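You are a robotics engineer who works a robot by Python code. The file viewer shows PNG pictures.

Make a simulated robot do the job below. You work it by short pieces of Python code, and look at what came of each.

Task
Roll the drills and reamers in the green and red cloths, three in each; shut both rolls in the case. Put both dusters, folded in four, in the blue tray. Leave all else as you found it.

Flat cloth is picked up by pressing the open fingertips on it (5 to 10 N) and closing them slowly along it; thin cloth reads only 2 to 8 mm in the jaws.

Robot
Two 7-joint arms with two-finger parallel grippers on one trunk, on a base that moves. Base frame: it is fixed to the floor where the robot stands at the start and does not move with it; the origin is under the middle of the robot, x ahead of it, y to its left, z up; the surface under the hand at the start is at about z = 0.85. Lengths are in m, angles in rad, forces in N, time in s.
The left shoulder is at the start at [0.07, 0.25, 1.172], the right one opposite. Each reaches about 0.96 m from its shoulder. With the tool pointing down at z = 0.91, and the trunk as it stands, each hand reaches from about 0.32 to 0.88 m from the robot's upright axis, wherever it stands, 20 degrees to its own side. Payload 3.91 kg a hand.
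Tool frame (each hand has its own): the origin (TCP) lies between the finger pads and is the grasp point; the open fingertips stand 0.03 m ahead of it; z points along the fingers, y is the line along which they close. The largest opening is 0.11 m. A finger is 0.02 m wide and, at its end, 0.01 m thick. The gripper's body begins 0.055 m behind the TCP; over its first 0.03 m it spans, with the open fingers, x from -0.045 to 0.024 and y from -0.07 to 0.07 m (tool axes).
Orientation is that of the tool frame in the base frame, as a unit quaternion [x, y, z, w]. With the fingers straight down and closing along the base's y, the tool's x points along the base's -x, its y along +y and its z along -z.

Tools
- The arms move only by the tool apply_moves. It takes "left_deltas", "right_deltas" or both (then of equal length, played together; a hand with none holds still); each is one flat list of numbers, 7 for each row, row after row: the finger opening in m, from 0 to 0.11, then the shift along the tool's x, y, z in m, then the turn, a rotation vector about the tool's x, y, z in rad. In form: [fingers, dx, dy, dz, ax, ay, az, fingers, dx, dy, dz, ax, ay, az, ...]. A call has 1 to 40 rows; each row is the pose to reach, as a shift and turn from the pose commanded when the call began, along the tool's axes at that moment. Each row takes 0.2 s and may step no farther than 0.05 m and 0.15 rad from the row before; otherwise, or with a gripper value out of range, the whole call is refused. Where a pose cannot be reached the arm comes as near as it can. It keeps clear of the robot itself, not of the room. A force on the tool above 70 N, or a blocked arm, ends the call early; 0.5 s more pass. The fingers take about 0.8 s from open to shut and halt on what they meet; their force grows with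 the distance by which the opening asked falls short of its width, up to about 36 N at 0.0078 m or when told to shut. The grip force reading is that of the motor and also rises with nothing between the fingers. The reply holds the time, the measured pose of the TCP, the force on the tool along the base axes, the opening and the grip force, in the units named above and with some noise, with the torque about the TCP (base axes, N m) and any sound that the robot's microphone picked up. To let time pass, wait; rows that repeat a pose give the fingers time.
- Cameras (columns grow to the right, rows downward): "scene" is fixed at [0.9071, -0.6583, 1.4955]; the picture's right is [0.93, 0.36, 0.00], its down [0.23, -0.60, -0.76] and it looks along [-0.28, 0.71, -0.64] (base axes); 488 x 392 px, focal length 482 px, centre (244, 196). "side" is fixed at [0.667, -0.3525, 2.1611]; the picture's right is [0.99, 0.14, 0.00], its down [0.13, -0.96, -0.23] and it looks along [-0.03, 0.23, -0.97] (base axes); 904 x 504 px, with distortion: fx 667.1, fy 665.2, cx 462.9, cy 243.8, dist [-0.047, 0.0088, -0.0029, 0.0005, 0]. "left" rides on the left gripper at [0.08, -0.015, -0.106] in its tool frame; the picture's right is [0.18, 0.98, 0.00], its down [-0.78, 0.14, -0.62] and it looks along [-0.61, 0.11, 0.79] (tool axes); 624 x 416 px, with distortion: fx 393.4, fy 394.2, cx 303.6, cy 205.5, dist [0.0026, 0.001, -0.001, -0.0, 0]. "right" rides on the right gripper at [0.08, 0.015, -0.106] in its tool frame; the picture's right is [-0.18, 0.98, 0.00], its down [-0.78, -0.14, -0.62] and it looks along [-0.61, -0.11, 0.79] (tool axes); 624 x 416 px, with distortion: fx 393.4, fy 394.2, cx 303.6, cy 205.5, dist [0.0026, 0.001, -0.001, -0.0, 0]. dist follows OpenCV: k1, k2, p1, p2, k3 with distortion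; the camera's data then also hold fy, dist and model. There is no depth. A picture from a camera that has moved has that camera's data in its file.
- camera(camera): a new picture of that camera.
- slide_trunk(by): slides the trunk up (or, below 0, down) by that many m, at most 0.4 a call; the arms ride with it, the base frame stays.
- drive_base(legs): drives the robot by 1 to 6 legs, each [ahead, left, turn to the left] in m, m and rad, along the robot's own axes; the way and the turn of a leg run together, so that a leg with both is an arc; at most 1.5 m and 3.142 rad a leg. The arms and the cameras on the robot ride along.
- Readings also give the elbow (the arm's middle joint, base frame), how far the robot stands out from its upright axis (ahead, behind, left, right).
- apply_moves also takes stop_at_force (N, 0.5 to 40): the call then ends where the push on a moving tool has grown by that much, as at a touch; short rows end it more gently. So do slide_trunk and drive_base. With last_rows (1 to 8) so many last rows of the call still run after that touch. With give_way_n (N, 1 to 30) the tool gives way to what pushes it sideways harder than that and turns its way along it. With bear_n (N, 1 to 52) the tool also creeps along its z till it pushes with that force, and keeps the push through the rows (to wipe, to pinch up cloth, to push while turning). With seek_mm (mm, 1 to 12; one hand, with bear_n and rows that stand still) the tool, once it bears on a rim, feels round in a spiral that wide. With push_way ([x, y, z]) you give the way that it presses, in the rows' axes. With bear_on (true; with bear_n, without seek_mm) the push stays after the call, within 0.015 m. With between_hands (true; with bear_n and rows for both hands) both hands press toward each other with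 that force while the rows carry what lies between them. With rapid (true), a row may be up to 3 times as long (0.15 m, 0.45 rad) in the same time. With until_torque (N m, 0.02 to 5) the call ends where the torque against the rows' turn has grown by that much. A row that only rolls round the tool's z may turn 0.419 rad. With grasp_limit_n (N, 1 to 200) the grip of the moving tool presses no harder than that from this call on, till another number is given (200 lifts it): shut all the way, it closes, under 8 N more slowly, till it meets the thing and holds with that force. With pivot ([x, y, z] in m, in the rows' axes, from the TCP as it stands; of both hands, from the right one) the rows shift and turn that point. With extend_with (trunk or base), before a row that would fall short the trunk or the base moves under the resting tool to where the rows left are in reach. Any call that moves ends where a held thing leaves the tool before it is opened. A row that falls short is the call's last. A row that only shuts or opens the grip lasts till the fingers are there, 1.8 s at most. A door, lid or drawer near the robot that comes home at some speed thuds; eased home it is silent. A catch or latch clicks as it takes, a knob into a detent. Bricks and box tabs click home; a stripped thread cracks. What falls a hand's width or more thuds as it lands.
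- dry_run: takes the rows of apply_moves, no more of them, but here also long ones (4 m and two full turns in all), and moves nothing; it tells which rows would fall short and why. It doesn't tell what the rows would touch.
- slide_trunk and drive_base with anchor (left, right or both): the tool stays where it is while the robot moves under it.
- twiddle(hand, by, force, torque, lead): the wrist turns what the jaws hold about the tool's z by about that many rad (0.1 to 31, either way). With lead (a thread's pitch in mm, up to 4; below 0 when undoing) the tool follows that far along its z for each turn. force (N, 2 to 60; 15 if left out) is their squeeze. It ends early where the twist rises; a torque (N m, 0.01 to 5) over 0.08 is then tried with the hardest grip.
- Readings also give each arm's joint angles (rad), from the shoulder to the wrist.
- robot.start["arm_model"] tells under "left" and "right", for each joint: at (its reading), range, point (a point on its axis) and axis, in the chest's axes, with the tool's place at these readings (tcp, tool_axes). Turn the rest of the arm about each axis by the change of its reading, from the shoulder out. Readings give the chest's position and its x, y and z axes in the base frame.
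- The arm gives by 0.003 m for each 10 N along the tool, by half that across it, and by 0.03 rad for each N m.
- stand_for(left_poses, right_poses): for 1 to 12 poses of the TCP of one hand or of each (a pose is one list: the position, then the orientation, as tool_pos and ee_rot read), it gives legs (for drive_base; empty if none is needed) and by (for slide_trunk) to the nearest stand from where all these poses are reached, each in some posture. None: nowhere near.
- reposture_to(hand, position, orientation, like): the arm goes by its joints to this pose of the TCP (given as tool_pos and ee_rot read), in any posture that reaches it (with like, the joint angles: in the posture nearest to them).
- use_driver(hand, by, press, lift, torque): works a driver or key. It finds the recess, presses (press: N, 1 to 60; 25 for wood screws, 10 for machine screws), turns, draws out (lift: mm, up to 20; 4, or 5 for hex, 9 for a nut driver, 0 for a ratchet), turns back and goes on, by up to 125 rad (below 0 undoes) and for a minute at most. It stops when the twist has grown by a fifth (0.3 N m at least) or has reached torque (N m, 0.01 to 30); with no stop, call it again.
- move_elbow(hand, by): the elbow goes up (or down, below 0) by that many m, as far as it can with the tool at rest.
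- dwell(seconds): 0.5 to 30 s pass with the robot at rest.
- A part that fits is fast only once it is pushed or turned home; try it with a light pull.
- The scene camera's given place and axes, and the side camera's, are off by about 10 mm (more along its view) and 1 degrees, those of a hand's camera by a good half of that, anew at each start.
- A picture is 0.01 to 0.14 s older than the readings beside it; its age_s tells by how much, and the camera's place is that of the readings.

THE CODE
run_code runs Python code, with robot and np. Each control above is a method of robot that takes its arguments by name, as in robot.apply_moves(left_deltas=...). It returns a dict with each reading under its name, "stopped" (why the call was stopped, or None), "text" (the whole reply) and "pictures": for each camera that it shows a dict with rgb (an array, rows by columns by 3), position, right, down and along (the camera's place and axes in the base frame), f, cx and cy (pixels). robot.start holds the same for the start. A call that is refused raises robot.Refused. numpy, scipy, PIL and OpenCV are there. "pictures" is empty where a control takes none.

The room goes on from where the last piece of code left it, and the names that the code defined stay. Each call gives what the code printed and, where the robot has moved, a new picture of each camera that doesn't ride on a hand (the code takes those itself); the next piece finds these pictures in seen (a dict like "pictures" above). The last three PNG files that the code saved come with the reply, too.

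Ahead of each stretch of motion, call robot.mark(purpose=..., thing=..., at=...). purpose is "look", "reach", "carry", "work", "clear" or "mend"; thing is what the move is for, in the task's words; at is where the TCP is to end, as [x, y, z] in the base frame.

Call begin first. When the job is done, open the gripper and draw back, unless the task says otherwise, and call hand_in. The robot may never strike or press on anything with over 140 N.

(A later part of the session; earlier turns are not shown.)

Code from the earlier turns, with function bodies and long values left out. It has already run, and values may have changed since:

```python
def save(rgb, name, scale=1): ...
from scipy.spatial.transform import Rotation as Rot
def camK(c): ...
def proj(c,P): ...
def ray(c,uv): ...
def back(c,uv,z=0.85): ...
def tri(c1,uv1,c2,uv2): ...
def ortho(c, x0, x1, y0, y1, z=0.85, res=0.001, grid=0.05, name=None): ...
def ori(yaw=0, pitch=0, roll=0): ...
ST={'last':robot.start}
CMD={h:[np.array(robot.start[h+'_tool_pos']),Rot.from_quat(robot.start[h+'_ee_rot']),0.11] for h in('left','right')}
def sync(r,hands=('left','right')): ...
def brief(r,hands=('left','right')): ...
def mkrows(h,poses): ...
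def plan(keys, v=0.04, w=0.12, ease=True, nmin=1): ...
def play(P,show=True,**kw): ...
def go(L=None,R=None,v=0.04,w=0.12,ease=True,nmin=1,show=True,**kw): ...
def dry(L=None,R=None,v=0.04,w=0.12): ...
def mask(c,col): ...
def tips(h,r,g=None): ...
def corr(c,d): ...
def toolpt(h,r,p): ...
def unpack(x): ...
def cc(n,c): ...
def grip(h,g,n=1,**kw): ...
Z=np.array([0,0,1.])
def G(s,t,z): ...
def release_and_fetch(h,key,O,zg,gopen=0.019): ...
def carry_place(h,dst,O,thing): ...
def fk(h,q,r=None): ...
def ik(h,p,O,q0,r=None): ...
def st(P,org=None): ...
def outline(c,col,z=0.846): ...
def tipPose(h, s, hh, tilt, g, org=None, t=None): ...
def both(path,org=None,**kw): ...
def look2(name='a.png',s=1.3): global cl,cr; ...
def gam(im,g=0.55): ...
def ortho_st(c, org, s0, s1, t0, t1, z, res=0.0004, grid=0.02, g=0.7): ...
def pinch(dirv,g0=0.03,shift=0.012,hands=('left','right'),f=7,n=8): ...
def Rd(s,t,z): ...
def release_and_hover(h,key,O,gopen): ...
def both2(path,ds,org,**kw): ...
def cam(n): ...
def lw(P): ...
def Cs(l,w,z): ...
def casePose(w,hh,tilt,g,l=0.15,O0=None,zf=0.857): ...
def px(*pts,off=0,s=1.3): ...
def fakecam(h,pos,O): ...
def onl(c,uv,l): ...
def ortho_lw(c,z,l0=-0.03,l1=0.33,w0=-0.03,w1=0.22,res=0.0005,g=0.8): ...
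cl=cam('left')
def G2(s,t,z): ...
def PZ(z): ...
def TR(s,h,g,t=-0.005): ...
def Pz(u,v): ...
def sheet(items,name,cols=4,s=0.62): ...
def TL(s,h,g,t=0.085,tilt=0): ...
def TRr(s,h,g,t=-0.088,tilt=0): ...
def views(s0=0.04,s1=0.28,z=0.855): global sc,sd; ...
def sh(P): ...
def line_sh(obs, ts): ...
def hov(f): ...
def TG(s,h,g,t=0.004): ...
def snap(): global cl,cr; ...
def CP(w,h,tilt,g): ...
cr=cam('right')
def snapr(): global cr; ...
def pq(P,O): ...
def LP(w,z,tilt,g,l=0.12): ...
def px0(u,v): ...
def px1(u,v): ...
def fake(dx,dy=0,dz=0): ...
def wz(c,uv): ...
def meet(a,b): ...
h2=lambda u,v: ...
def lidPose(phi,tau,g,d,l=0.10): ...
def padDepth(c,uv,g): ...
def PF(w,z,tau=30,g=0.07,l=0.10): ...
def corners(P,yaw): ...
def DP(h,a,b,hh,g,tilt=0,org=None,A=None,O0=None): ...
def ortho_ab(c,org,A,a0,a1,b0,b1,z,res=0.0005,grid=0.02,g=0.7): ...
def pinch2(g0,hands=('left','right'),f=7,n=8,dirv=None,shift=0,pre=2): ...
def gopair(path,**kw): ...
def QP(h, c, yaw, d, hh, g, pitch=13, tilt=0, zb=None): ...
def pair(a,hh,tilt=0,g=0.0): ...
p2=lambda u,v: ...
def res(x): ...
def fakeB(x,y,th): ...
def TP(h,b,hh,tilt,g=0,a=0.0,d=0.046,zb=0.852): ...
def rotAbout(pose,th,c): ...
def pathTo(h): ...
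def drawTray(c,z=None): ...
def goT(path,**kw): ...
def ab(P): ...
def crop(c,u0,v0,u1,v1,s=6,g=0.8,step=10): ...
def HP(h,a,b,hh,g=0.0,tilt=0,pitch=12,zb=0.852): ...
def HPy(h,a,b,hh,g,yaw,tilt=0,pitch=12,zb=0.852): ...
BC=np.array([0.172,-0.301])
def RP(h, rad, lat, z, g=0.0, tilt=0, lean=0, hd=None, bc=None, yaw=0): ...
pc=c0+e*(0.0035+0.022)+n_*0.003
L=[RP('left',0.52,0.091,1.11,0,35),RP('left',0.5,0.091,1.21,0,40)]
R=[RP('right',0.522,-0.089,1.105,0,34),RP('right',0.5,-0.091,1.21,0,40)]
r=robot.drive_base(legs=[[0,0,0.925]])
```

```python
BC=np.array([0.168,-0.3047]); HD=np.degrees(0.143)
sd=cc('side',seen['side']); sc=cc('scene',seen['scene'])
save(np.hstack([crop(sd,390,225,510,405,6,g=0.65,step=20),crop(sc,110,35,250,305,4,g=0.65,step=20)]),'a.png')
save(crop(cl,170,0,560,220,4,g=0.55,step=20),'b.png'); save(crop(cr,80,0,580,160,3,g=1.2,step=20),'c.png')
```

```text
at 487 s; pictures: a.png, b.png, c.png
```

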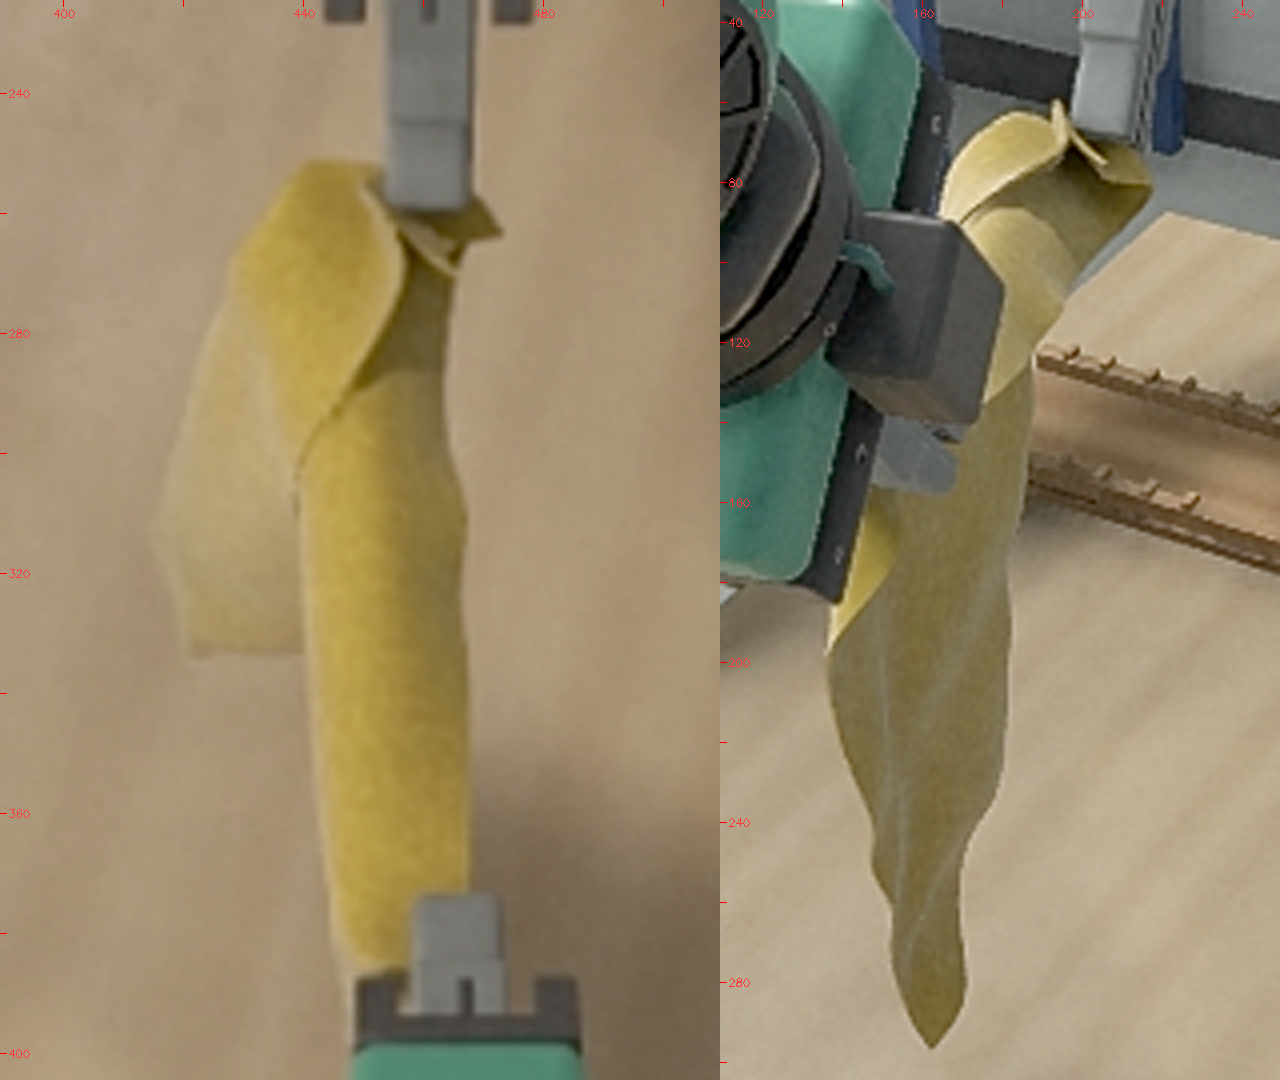

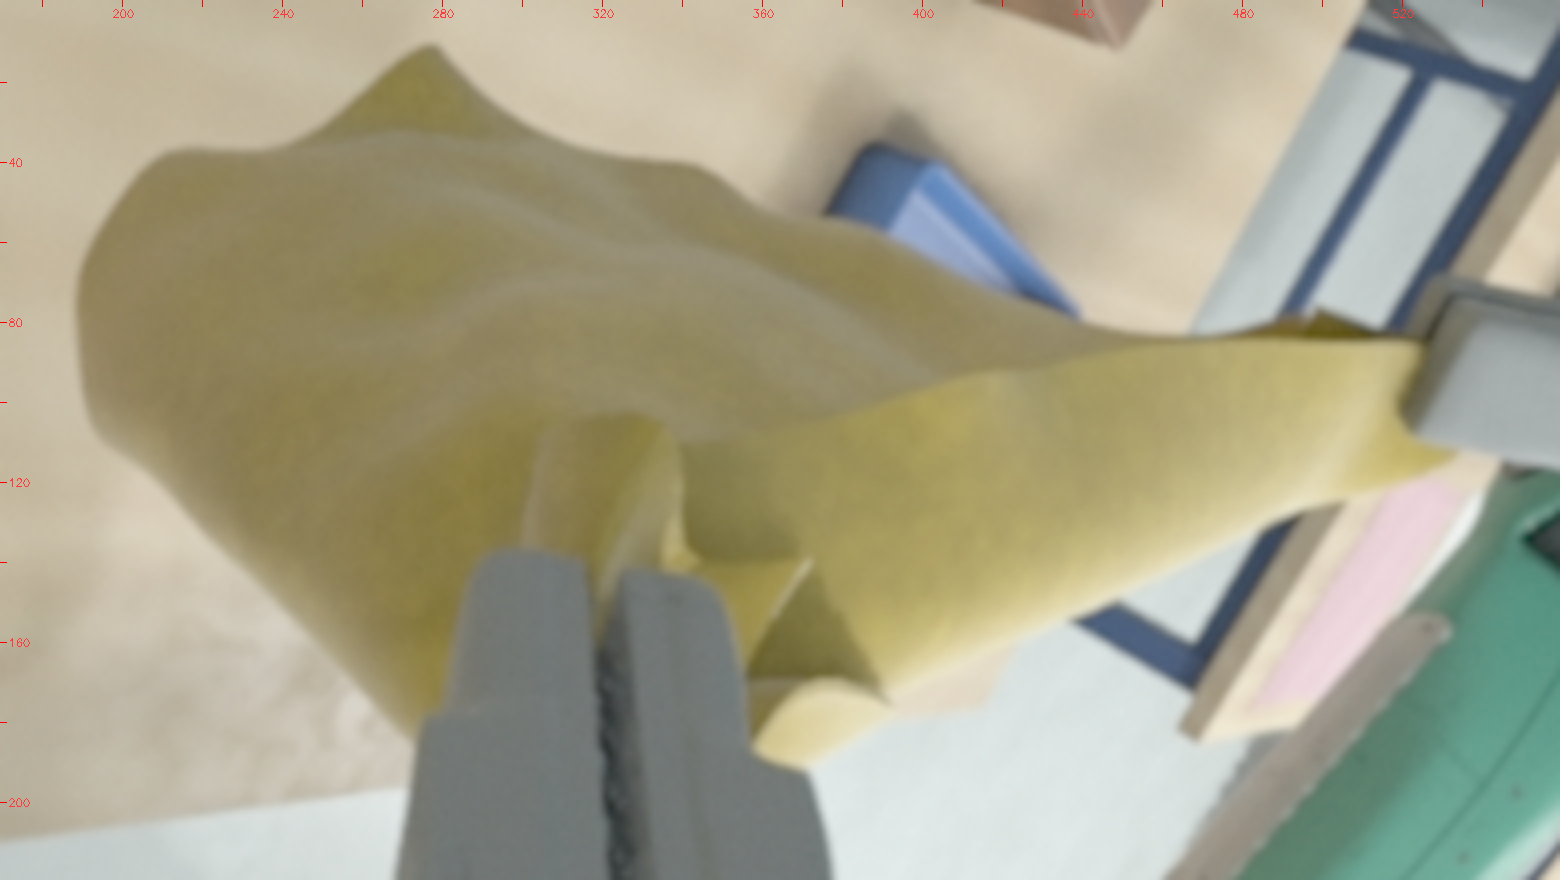

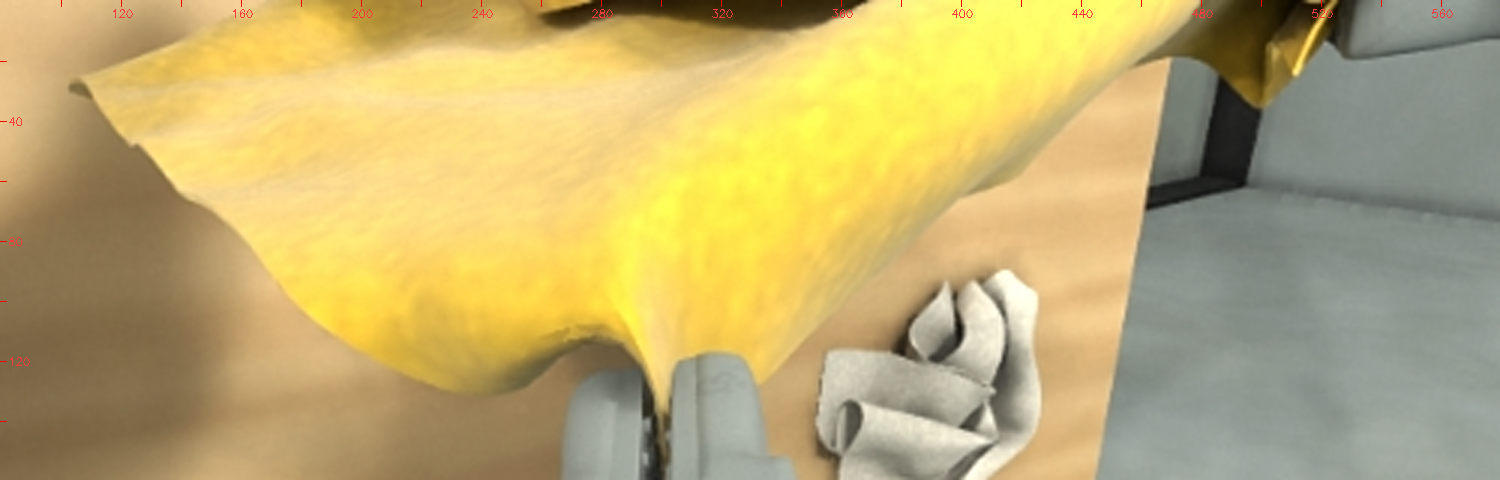

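```python
def rl(P):
    P=np.atleast_2d(P); A=np.array([np.cos(np.radians(HD)),np.sin(np.radians(HD)),0]); d=P[:,:3]-np.r_[BC,0]
    return np.c_[d@A,d@np.cross(Z,A),P[:,2:]].round(4)
print(rl(tri(sc,[(162.5,297)],cr,[(103,28)])), rl(tri(sc,[(162.5,297)],cl,[(277,10)])))
print(rl(tri(sc,[(137,198)],sd,[(421,333)])))
def RQ(h,rad,lat,z,g=0.0,tilt=0,roll=0,lean=0):
    p,O,g=RP(h,rad,lat,z,g,tilt,lean); tip=p+O.apply([0,0,0.03])
    O=O*Rot.from_euler('z',roll if h=='left' else -roll,degrees=True)
    return (tip-O.apply([0,0,0.03]),O,g)
for tl,ro in ((50,60),(55,70),(60,80),(70,85)):
    print(tl,ro); dry(L=[RQ('left',0.56,0.092,1.2,0,tl,ro)],R=[RQ('right',0.56,-0.092,1.2,0,tl,ro)])
```

```text
[[ 0.4762 -0.0868  0.9551  0.0022]] [[ 0.4783 -0.0852  0.9505  0.0083]]
[[ 0.426  -0.0089  1.0587  0.0101]]
50 60
11 rows: every row is in reach
55 70
13 rows: left hand would fall short: row 12, 13 (row 12: joint 7 at its end (1 is at the shoulder); short by 0.004 m and 0.07 rad; another posture of the arm reaches the last pose; with extend_with the robot looks for a place from which the rows are in reach)
right hand would fall short: row 12, 13 (row 12: joint 7 at its end (1 is at the shoulder); short by 0.003 m and 0.07 rad; another posture of the arm reaches the last pose; with extend_with the robot looks for a place from which the rows are in reach)
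60 80
14 rows: left hand would fall short: row 11, 12, 13, 14 (row 11: joint 7 at its end (1 is at the shoulder); short by 0.002 m and 0.052 rad; another posture of the arm reaches the last pose; with extend_with the robot looks for a place from which the rows are in reach)
right hand would fall short: row 11, 12, 13, 14 (row 11: joint 7 at its end (1 is at the shoulder); short by 0.002 m and 0.052 rad; another posture of the arm reaches the last pose; with extend_with the robot looks for a place from which the rows are in reach)
70 85
16 rows: left hand would fall short: row 12, 13, 14, 15, 16 (row 12: joint 7 at its end (1 is at the shoulder); short by 0.004 m and 0.087 rad; another posture of the arm reaches the last pose; with extend_with the robot looks for a place from which the rows are in reach)
right hand would fall short: row 12, 13, 14, 15, 16 (row 12: joint 7 at its end (1 is at the shoulder); short by 0.003 m and 0.087 rad; another posture of the arm reaches the last pose; with extend_with the robot looks for a place from which the rows are in reach)
at 487 s; pictures: scene, side
```

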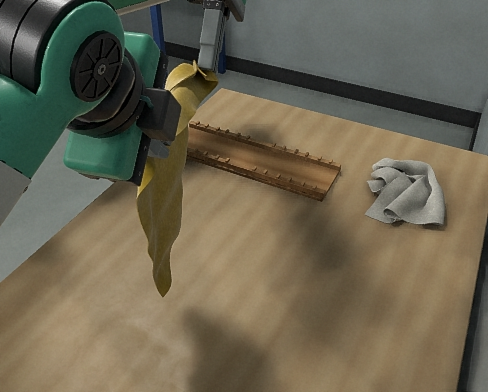

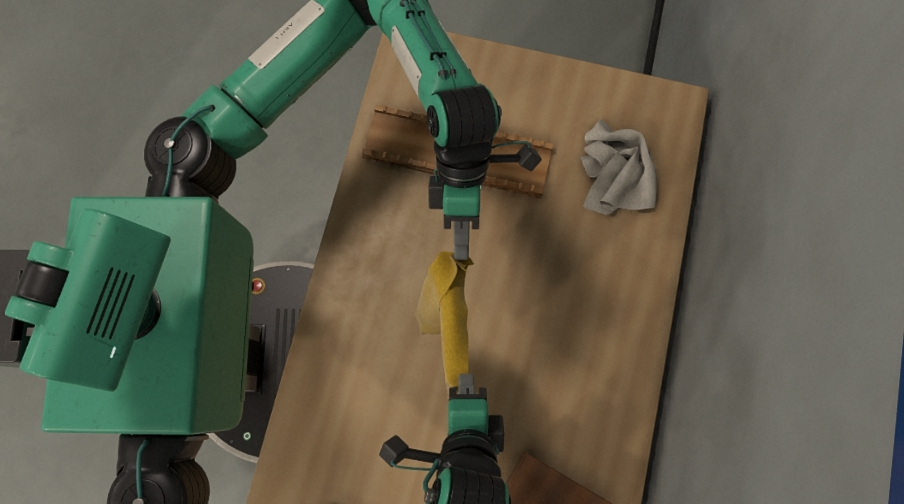

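```python
L=[RQ('left',0.6,0.093,1.17,0,52,62)]; R=[RQ('right',0.6,-0.093,1.17,0,50,45)]
r=dry(L=L,R=R)
if 'every row' in r['text']:
    robot.mark(purpose='mend',thing='yellow duster',at=L[-1][0].round(3).tolist())
    r=go(L=L,R=R,v=0.04,w=0.14)
    look2('a.png')
```

```text
11 rows: left hand would fall short: row 10, 11 (row 10: joint 7 at its end (1 is at the shoulder); short by 0.004 m and 0.035 rad; another posture of the arm reaches the last pose; with extend_with the robot looks for a place from which the rows are in reach)
at 487 s; pictures: scene, side
```

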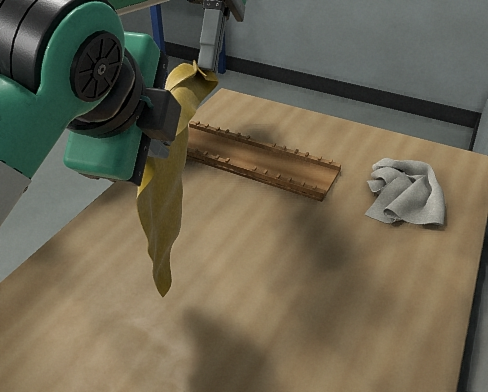

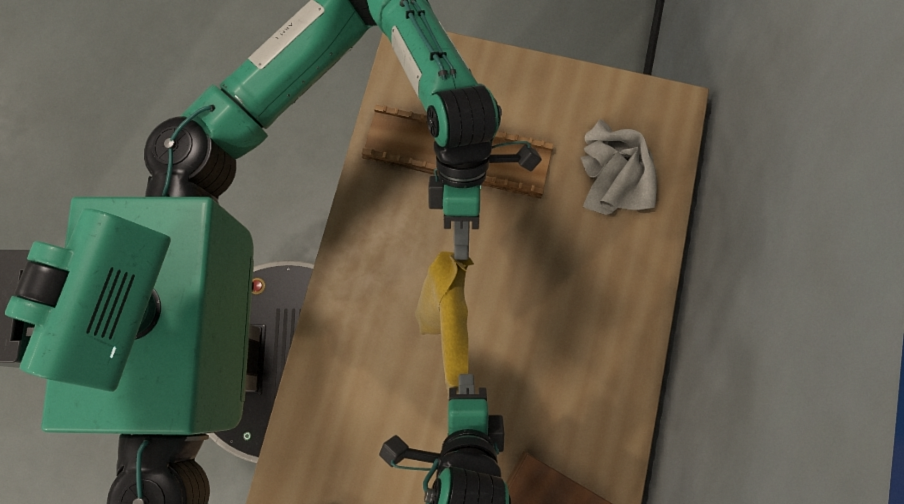

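```python
L=[RQ('left',0.57,0.093,1.18,0,52,59)]; R=[RQ('right',0.57,-0.093,1.18,0,45,30)]
r=dry(L=L,R=R)
if 'every row' in r['text']:
    robot.mark(purpose='mend',thing='yellow duster',at=L[-1][0].round(3).tolist())
    r=go(L=L,R=R,v=0.04,w=0.14)
    look2('a.png')
    sd=cc('side',robot.camera(camera='side')['pictures']['side']); sc=cc('scene',robot.camera(camera='scene')['pictures']['scene'])
    save(np.hstack([crop(sd,430,225,550,405,6,g=0.65,step=20),crop(sc,150,60,310,330,4,g=0.65,step=20)]),'b.png')
```

```text
10 rows: every row is in reach
t=490.3 stopped=None
 left pos=[0.7142, -0.1105, 1.1966] F=[1.2, -5.9, 0.2] open=0.0020 gf=35.9 q=[0.99, 0.2, -0.13, 1.81, 1.48, -2.01, -3.0]
 right pos=[0.7487, -0.3365, 1.2021] F=[0.0, 6.4, -0.7] open=0.0022 gf=35.7 q=[1.41, 0.72, -0.92, 1.77, -1.19, 1.43, -2.58]
 left joints allow a turn about the tool's z of: [0.0, -5.934] | right joints allow a turn about the tool's z of: [6.283, -0.349]
at 493 s; pictures: scene, side, a.png, b.png
```

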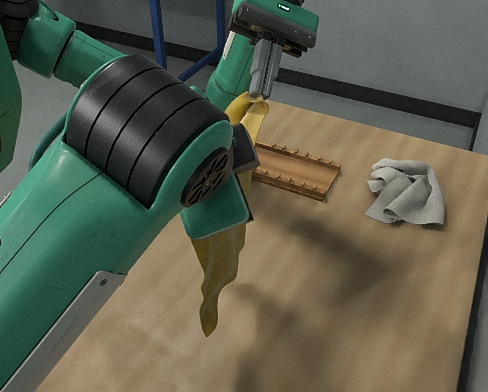

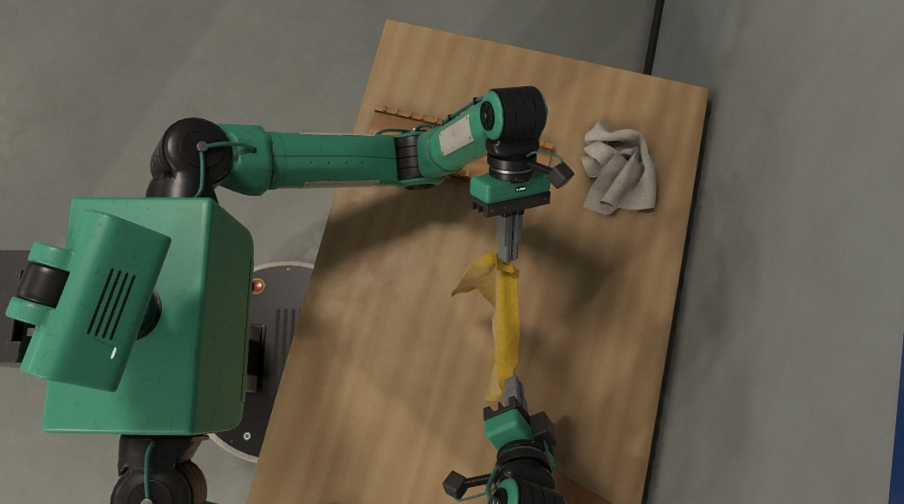

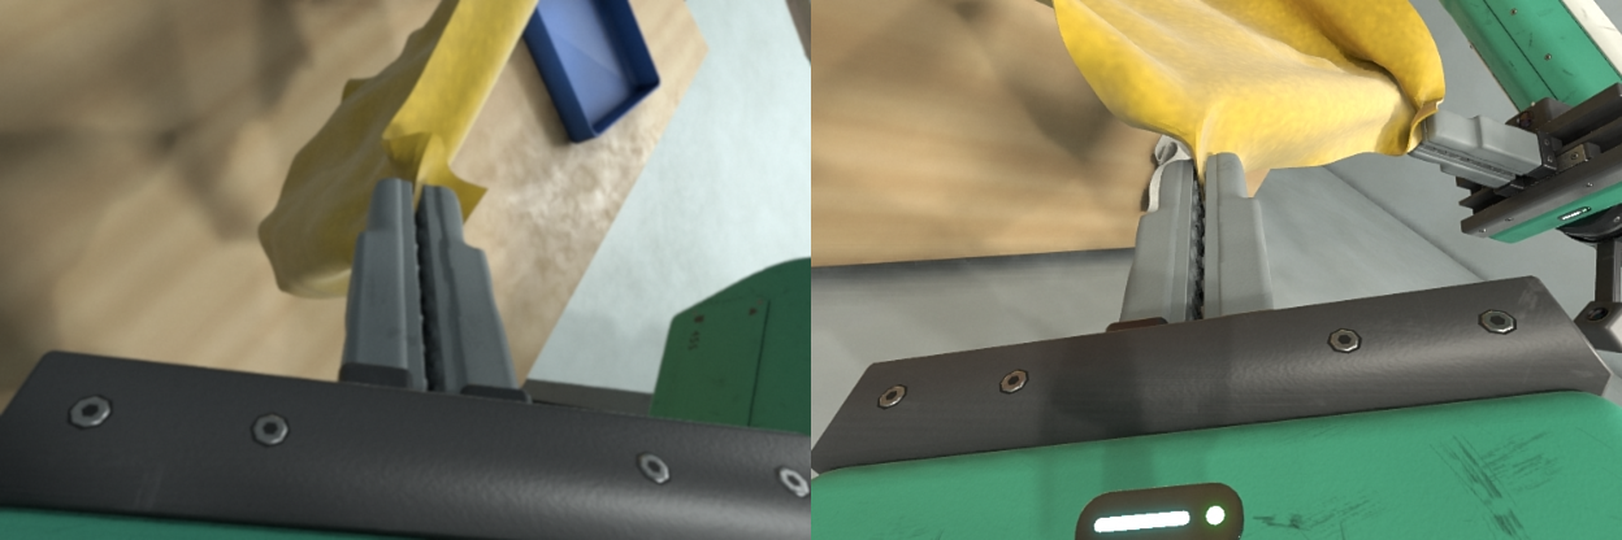

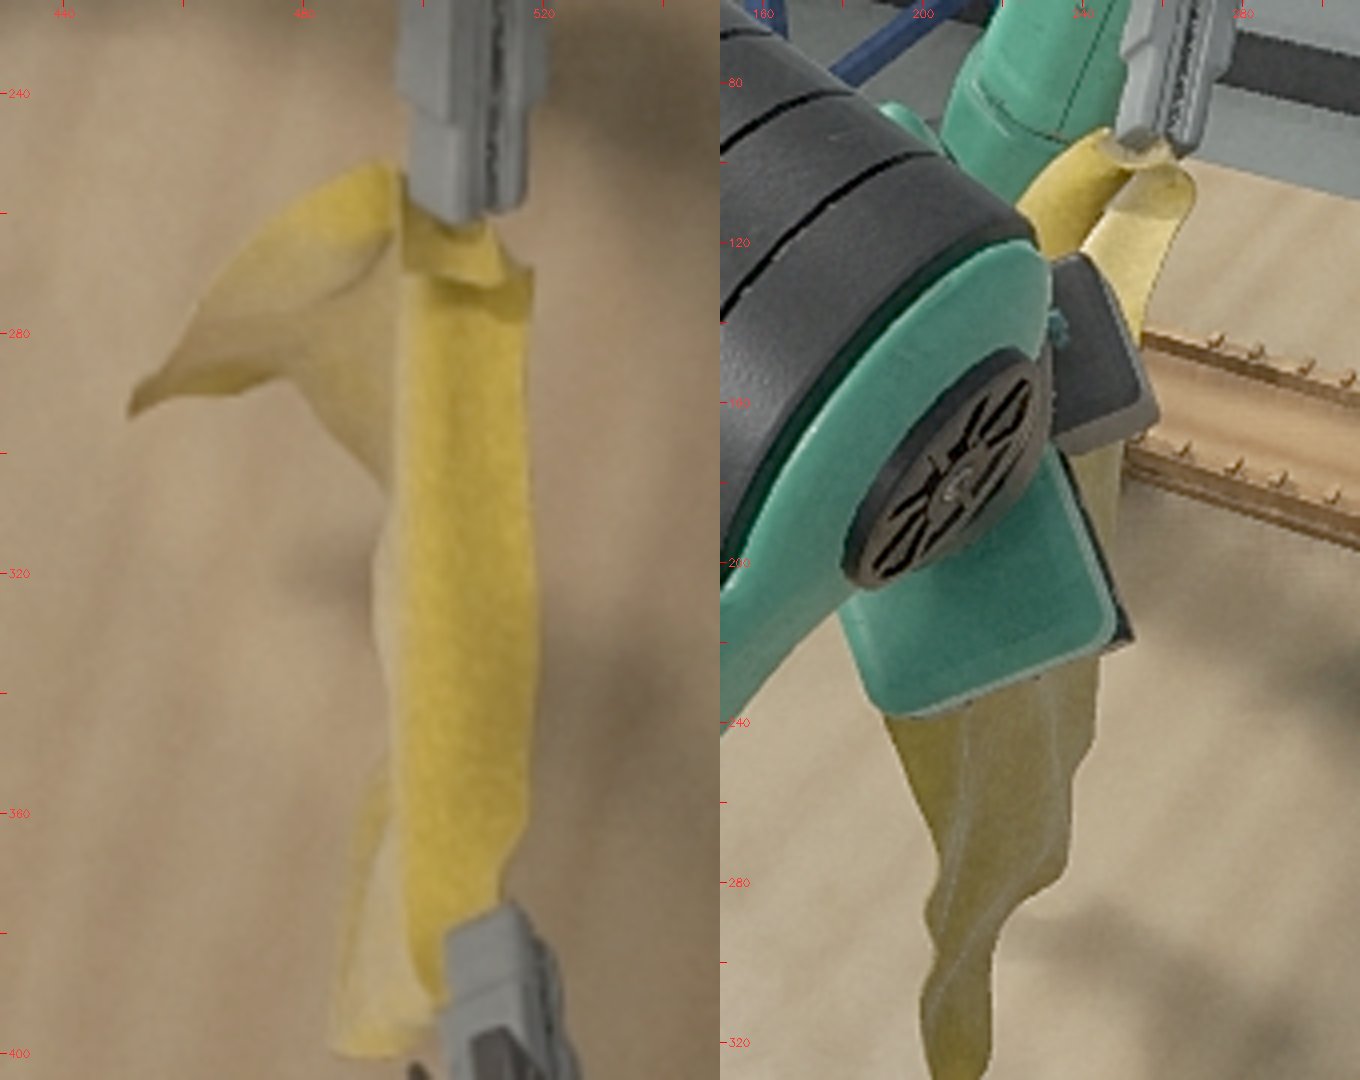

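```python
L=[RQ('left',0.49,0.0895,1.18,0,46,45)]; R=[RQ('right',0.49,-0.0895,1.18,0,42,22)]
r=dry(L=L,R=R)
robot.mark(purpose='mend',thing='yellow duster',at=L[-1][0].round(3).tolist())
r=go(L=L,R=R,v=0.03,w=0.1); print(r['left_elbow'])
if r['left_elbow'][2]<1.12:
    r=robot.move_elbow(hand='left',by=float(1.2-r['left_elbow'][2])); ST['last']=r; brief(r); print(r['left_elbow'])
look2('a.png')
```

```text
3 rows: every row is in reach
t=495.5 stopped=None
 left pos=[0.6374, -0.1256, 1.199] F=[0.4, -1.5, -0.1] open=0.0020 gf=36.6 q=[1.04, 0.44, -0.34, 2.04, 1.69, -1.84, -2.55]
 right pos=[0.6676, -0.3421, 1.2036] F=[0.5, 1.8, -0.2] open=0.0022 gf=36.0 q=[1.44, 0.8, -0.92, 2.02, -1.18, 1.4, -2.26]
 left joints allow a turn about the tool's z of: [0.349, -5.585] | right joints allow a turn about the tool's z of: [6.109, -0.698]
[0.502, 0.1619, 1.0141]
t=497.7 stopped=None
 left pos=[0.6377, -0.1251, 1.1988] F=[0.4, -1.6, 0.1] open=0.0020 gf=35.8 q=[1.62, 0.92, -1.2, 2.04, 2.1, -1.18, -2.78]
 right pos=[0.6677, -0.3414, 1.2041] F=[0.5, 1.5, 0.2] open=0.0022 gf=36.4 q=[1.45, 0.8, -0.94, 2.01, -1.17, 1.4, -2.26]
[0.4149, 0.2941, 1.2019]
at 499 s; pictures: scene, side, a.png
```

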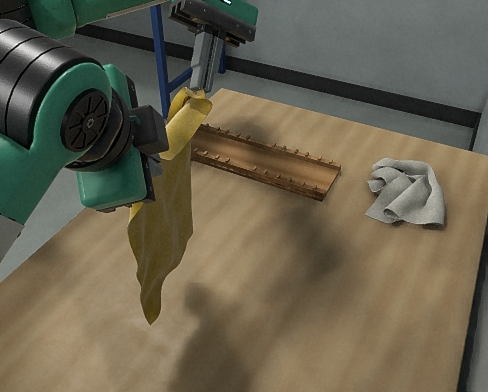

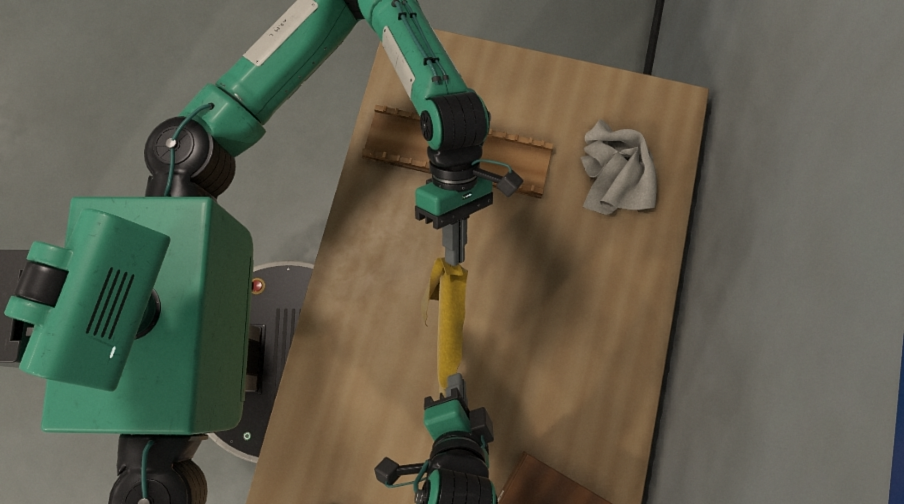

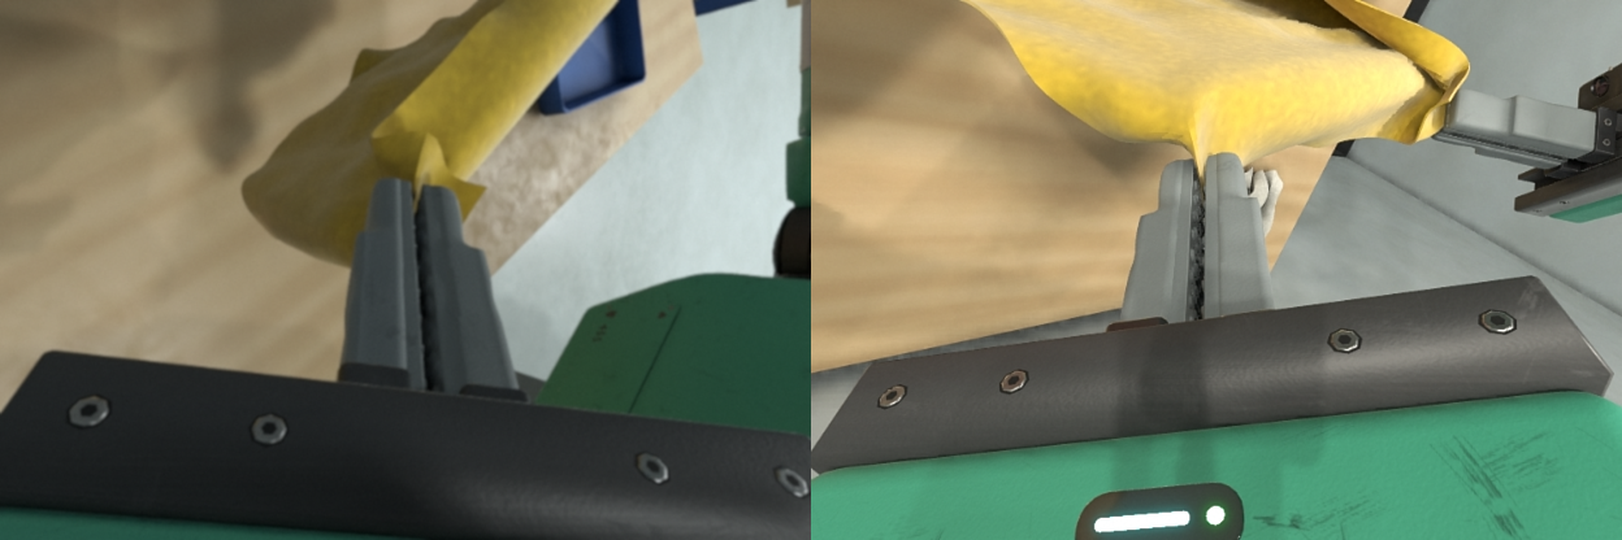

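```python
pa=[(0.465,1.115,45,42,20),(0.52,1.045,42,35,15),(0.62,0.96,38,22,8)]
pb=[(0.71,0.9,33,10,3),(0.775,0.866,30,0,0)]
mk=lambda ps:dict(L=[RQ('left',p[0],0.0885,p[1],0,p[2],p[3]) for p in ps],R=[RQ('right',p[0],-0.0885,p[1],0,p[2],p[4]) for p in ps])
r=dry(**mk(pa+pb))
if 'every row' in r['text']:
    robot.mark(purpose='mend',thing='yellow duster',at=mk(pb)['L'][-1][0].round(3).tolist())
    r=go(**mk(pa),v=0.03,w=0.1); print(r['left_elbow'],r['right_elbow'])
    if min(r['left_elbow'][2],r['right_elbow'][2])>1.06 and not r['stopped']:
        r=go(**mk(pb),v=0.03,w=0.1); print(r['left_elbow'],r['right_elbow'])
    look2('a.png')
```

```text
14 rows: every row is in reach
t=502.4 stopped=None
 left pos=[0.7667, -0.1094, 0.9816] F=[0.2, -1.0, -0.1] open=0.0020 gf=35.9 q=[1.4, 0.75, -1.45, 1.68, 1.88, -1.07, -2.72]
 right pos=[0.796, -0.3206, 0.9858] F=[0.3, 0.5, 0.1] open=0.0022 gf=36.1 q=[1.18, 0.69, -1.14, 1.67, -1.43, 1.25, -2.43]
 left joints allow a turn about the tool's z of: [0.175, -6.283] | right joints allow a turn about the tool's z of: [6.109, -0.524]
[0.4682, 0.2511, 1.1308] [0.6029, -0.738, 1.0691]
t=504.8 stopped=None
 left pos=[0.9214, -0.0907, 0.8904] F=[0.2, -0.5, -0.3] open=0.0020 gf=35.8 q=[1.37, 0.36, -1.5, 0.9, 1.9, -1.2, -2.72]
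 right pos=[0.9506, -0.2955, 0.8936] F=[0.4, 0.5, 0.1] open=0.0022 gf=36.4 q=[1.26, 0.33, -1.22, 0.89, -1.49, 1.32, -2.7]
 left joints allow a turn about the tool's z of: [0.175, -5.934] | right joints allow a turn about the tool's z of: [5.76, -0.175]
[0.5571, 0.128, 1.107] [0.6529, -0.5999, 1.0701]
at 505 s; pictures: scene, side, a.png
```

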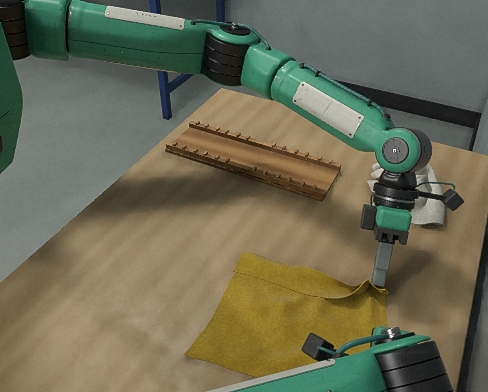

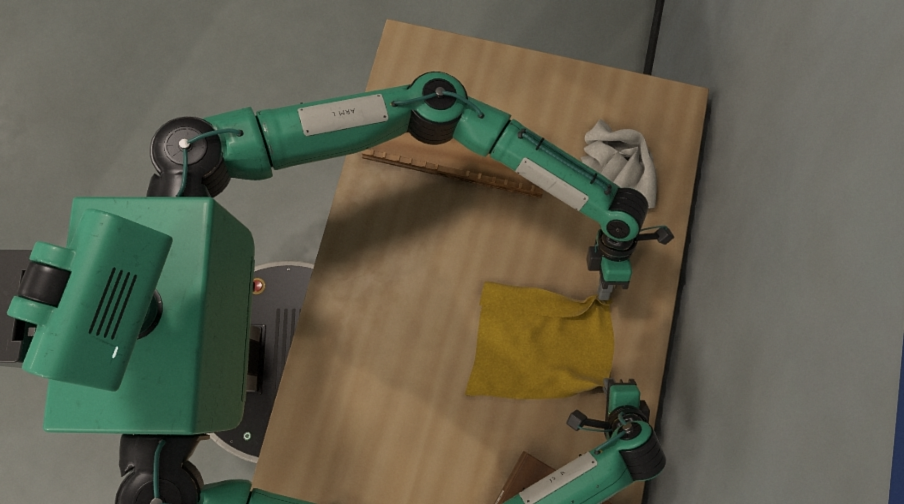

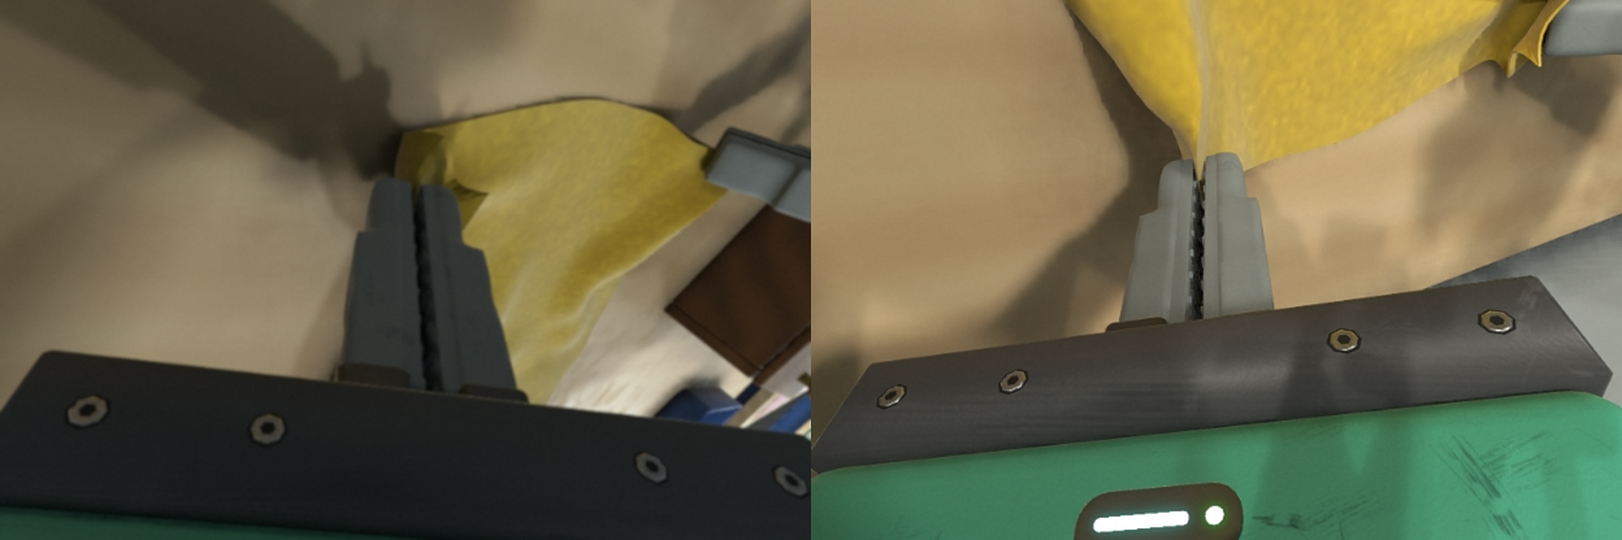

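```python
sd=cc('side',seen['side']); sc=cc('scene',seen['scene'])
A_=np.array([np.cos(np.radians(HD)),np.sin(np.radians(HD)),0]); B_=np.cross(Z,A_); O_=np.r_[BC,0]
save(np.hstack([ortho_ab(c,O_,A_,0.44,0.84,-0.2,0.2,0.848,0.0006,g=0.7) for c in (sd,sc)]),'a.png')
```

```text
at 505 s; pictures: a.png
```

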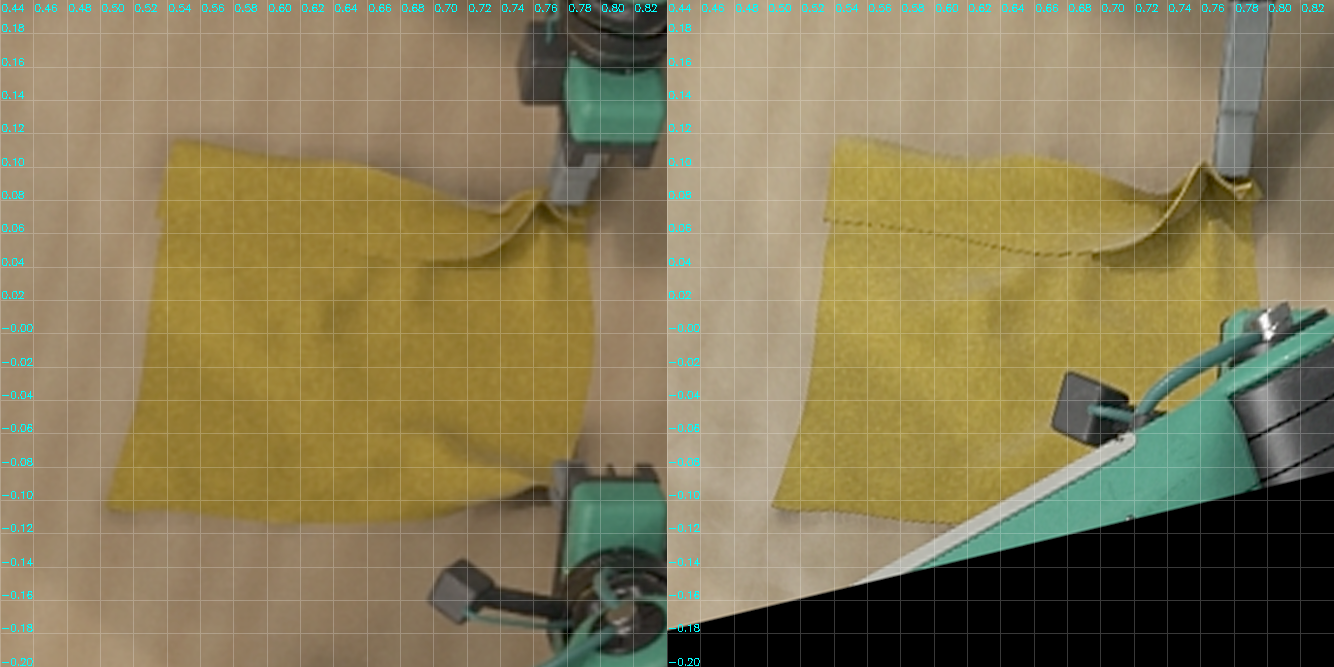

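```python
def XP(h,rad,lat,hh,g,yaw=0,tilt=0,pitch=6):
    # mirrored pair pose in the frame of the base; yaw relative to the heading
    return QP(h,O_+rad*A_+lat*B_,HD+yaw,0,hh,g,pitch,tilt)
L=[RQ('left',0.775,0.092,0.868,0.016,30,0),RQ('left',0.775,0.106,0.895,0.026,26,0),XP('left',0.777,0.06,0.075,0.04,-2,-10,3),XP('left',0.778,0.012,0.055,0.052,-5,0,5)]
R=[RQ('right',0.775,-0.092,0.868,0.016,30,0),RQ('right',0.765,-0.106,0.895,0.026,26,0),XP('right',0.64,-0.07,0.085,0.04,-2,10,3),XP('right',0.545,0.024,0.055,0.052,-5,0,5)]
r=dry(L=L,R=R)
if 'every row' in r['text']:
    robot.mark(purpose='reach',thing='yellow duster',at=XP('left',0.778,0.005,0,0)[0].round(3).tolist())
    r=go(L=L,R=R,v=[0.0015,0.012,0.04,0.04]); print(r['left_elbow'],r['right_elbow'])
    look2('a.png')
    sd=cc('side',robot.camera(camera='side')['pictures']['side']); sc=cc('scene',robot.camera(camera='scene')['pictures']['scene'])
    save(np.vstack([np.hstack([ortho_ab(c,O_,A_,0.44,0.84,-0.2,0.2,0.848,0.0006,g=0.7) for c in cs]) for cs in ((sd,sc),(cr,cl))]),'b.png')
```

```text
10 rows: every row is in reach
t=509.0 stopped=None
 left pos=[0.9395, -0.1803, 0.9326] F=[0.4, -0.6, -0.1] open=0.0504 gf=0.0 q=[1.52, -0.11, -1.7, 0.43, 1.7, -1.55, -2.69]
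 right pos=[0.702, -0.2025, 0.9353] F=[0.3, 0.9, 0.1] open=0.0517 gf=0.0 q=[1.4, 0.27, -1.51, 1.72, -1.83, 1.61, -1.62]
 left joints allow a turn about the tool's z of: [0.175, -5.76] | right joints allow a turn about the tool's z of: [4.712, -1.396]
[0.604, -0.0551, 1.16] [0.6661, -0.5739, 1.1159]
at 509 s; pictures: scene, side, a.png, b.png
```

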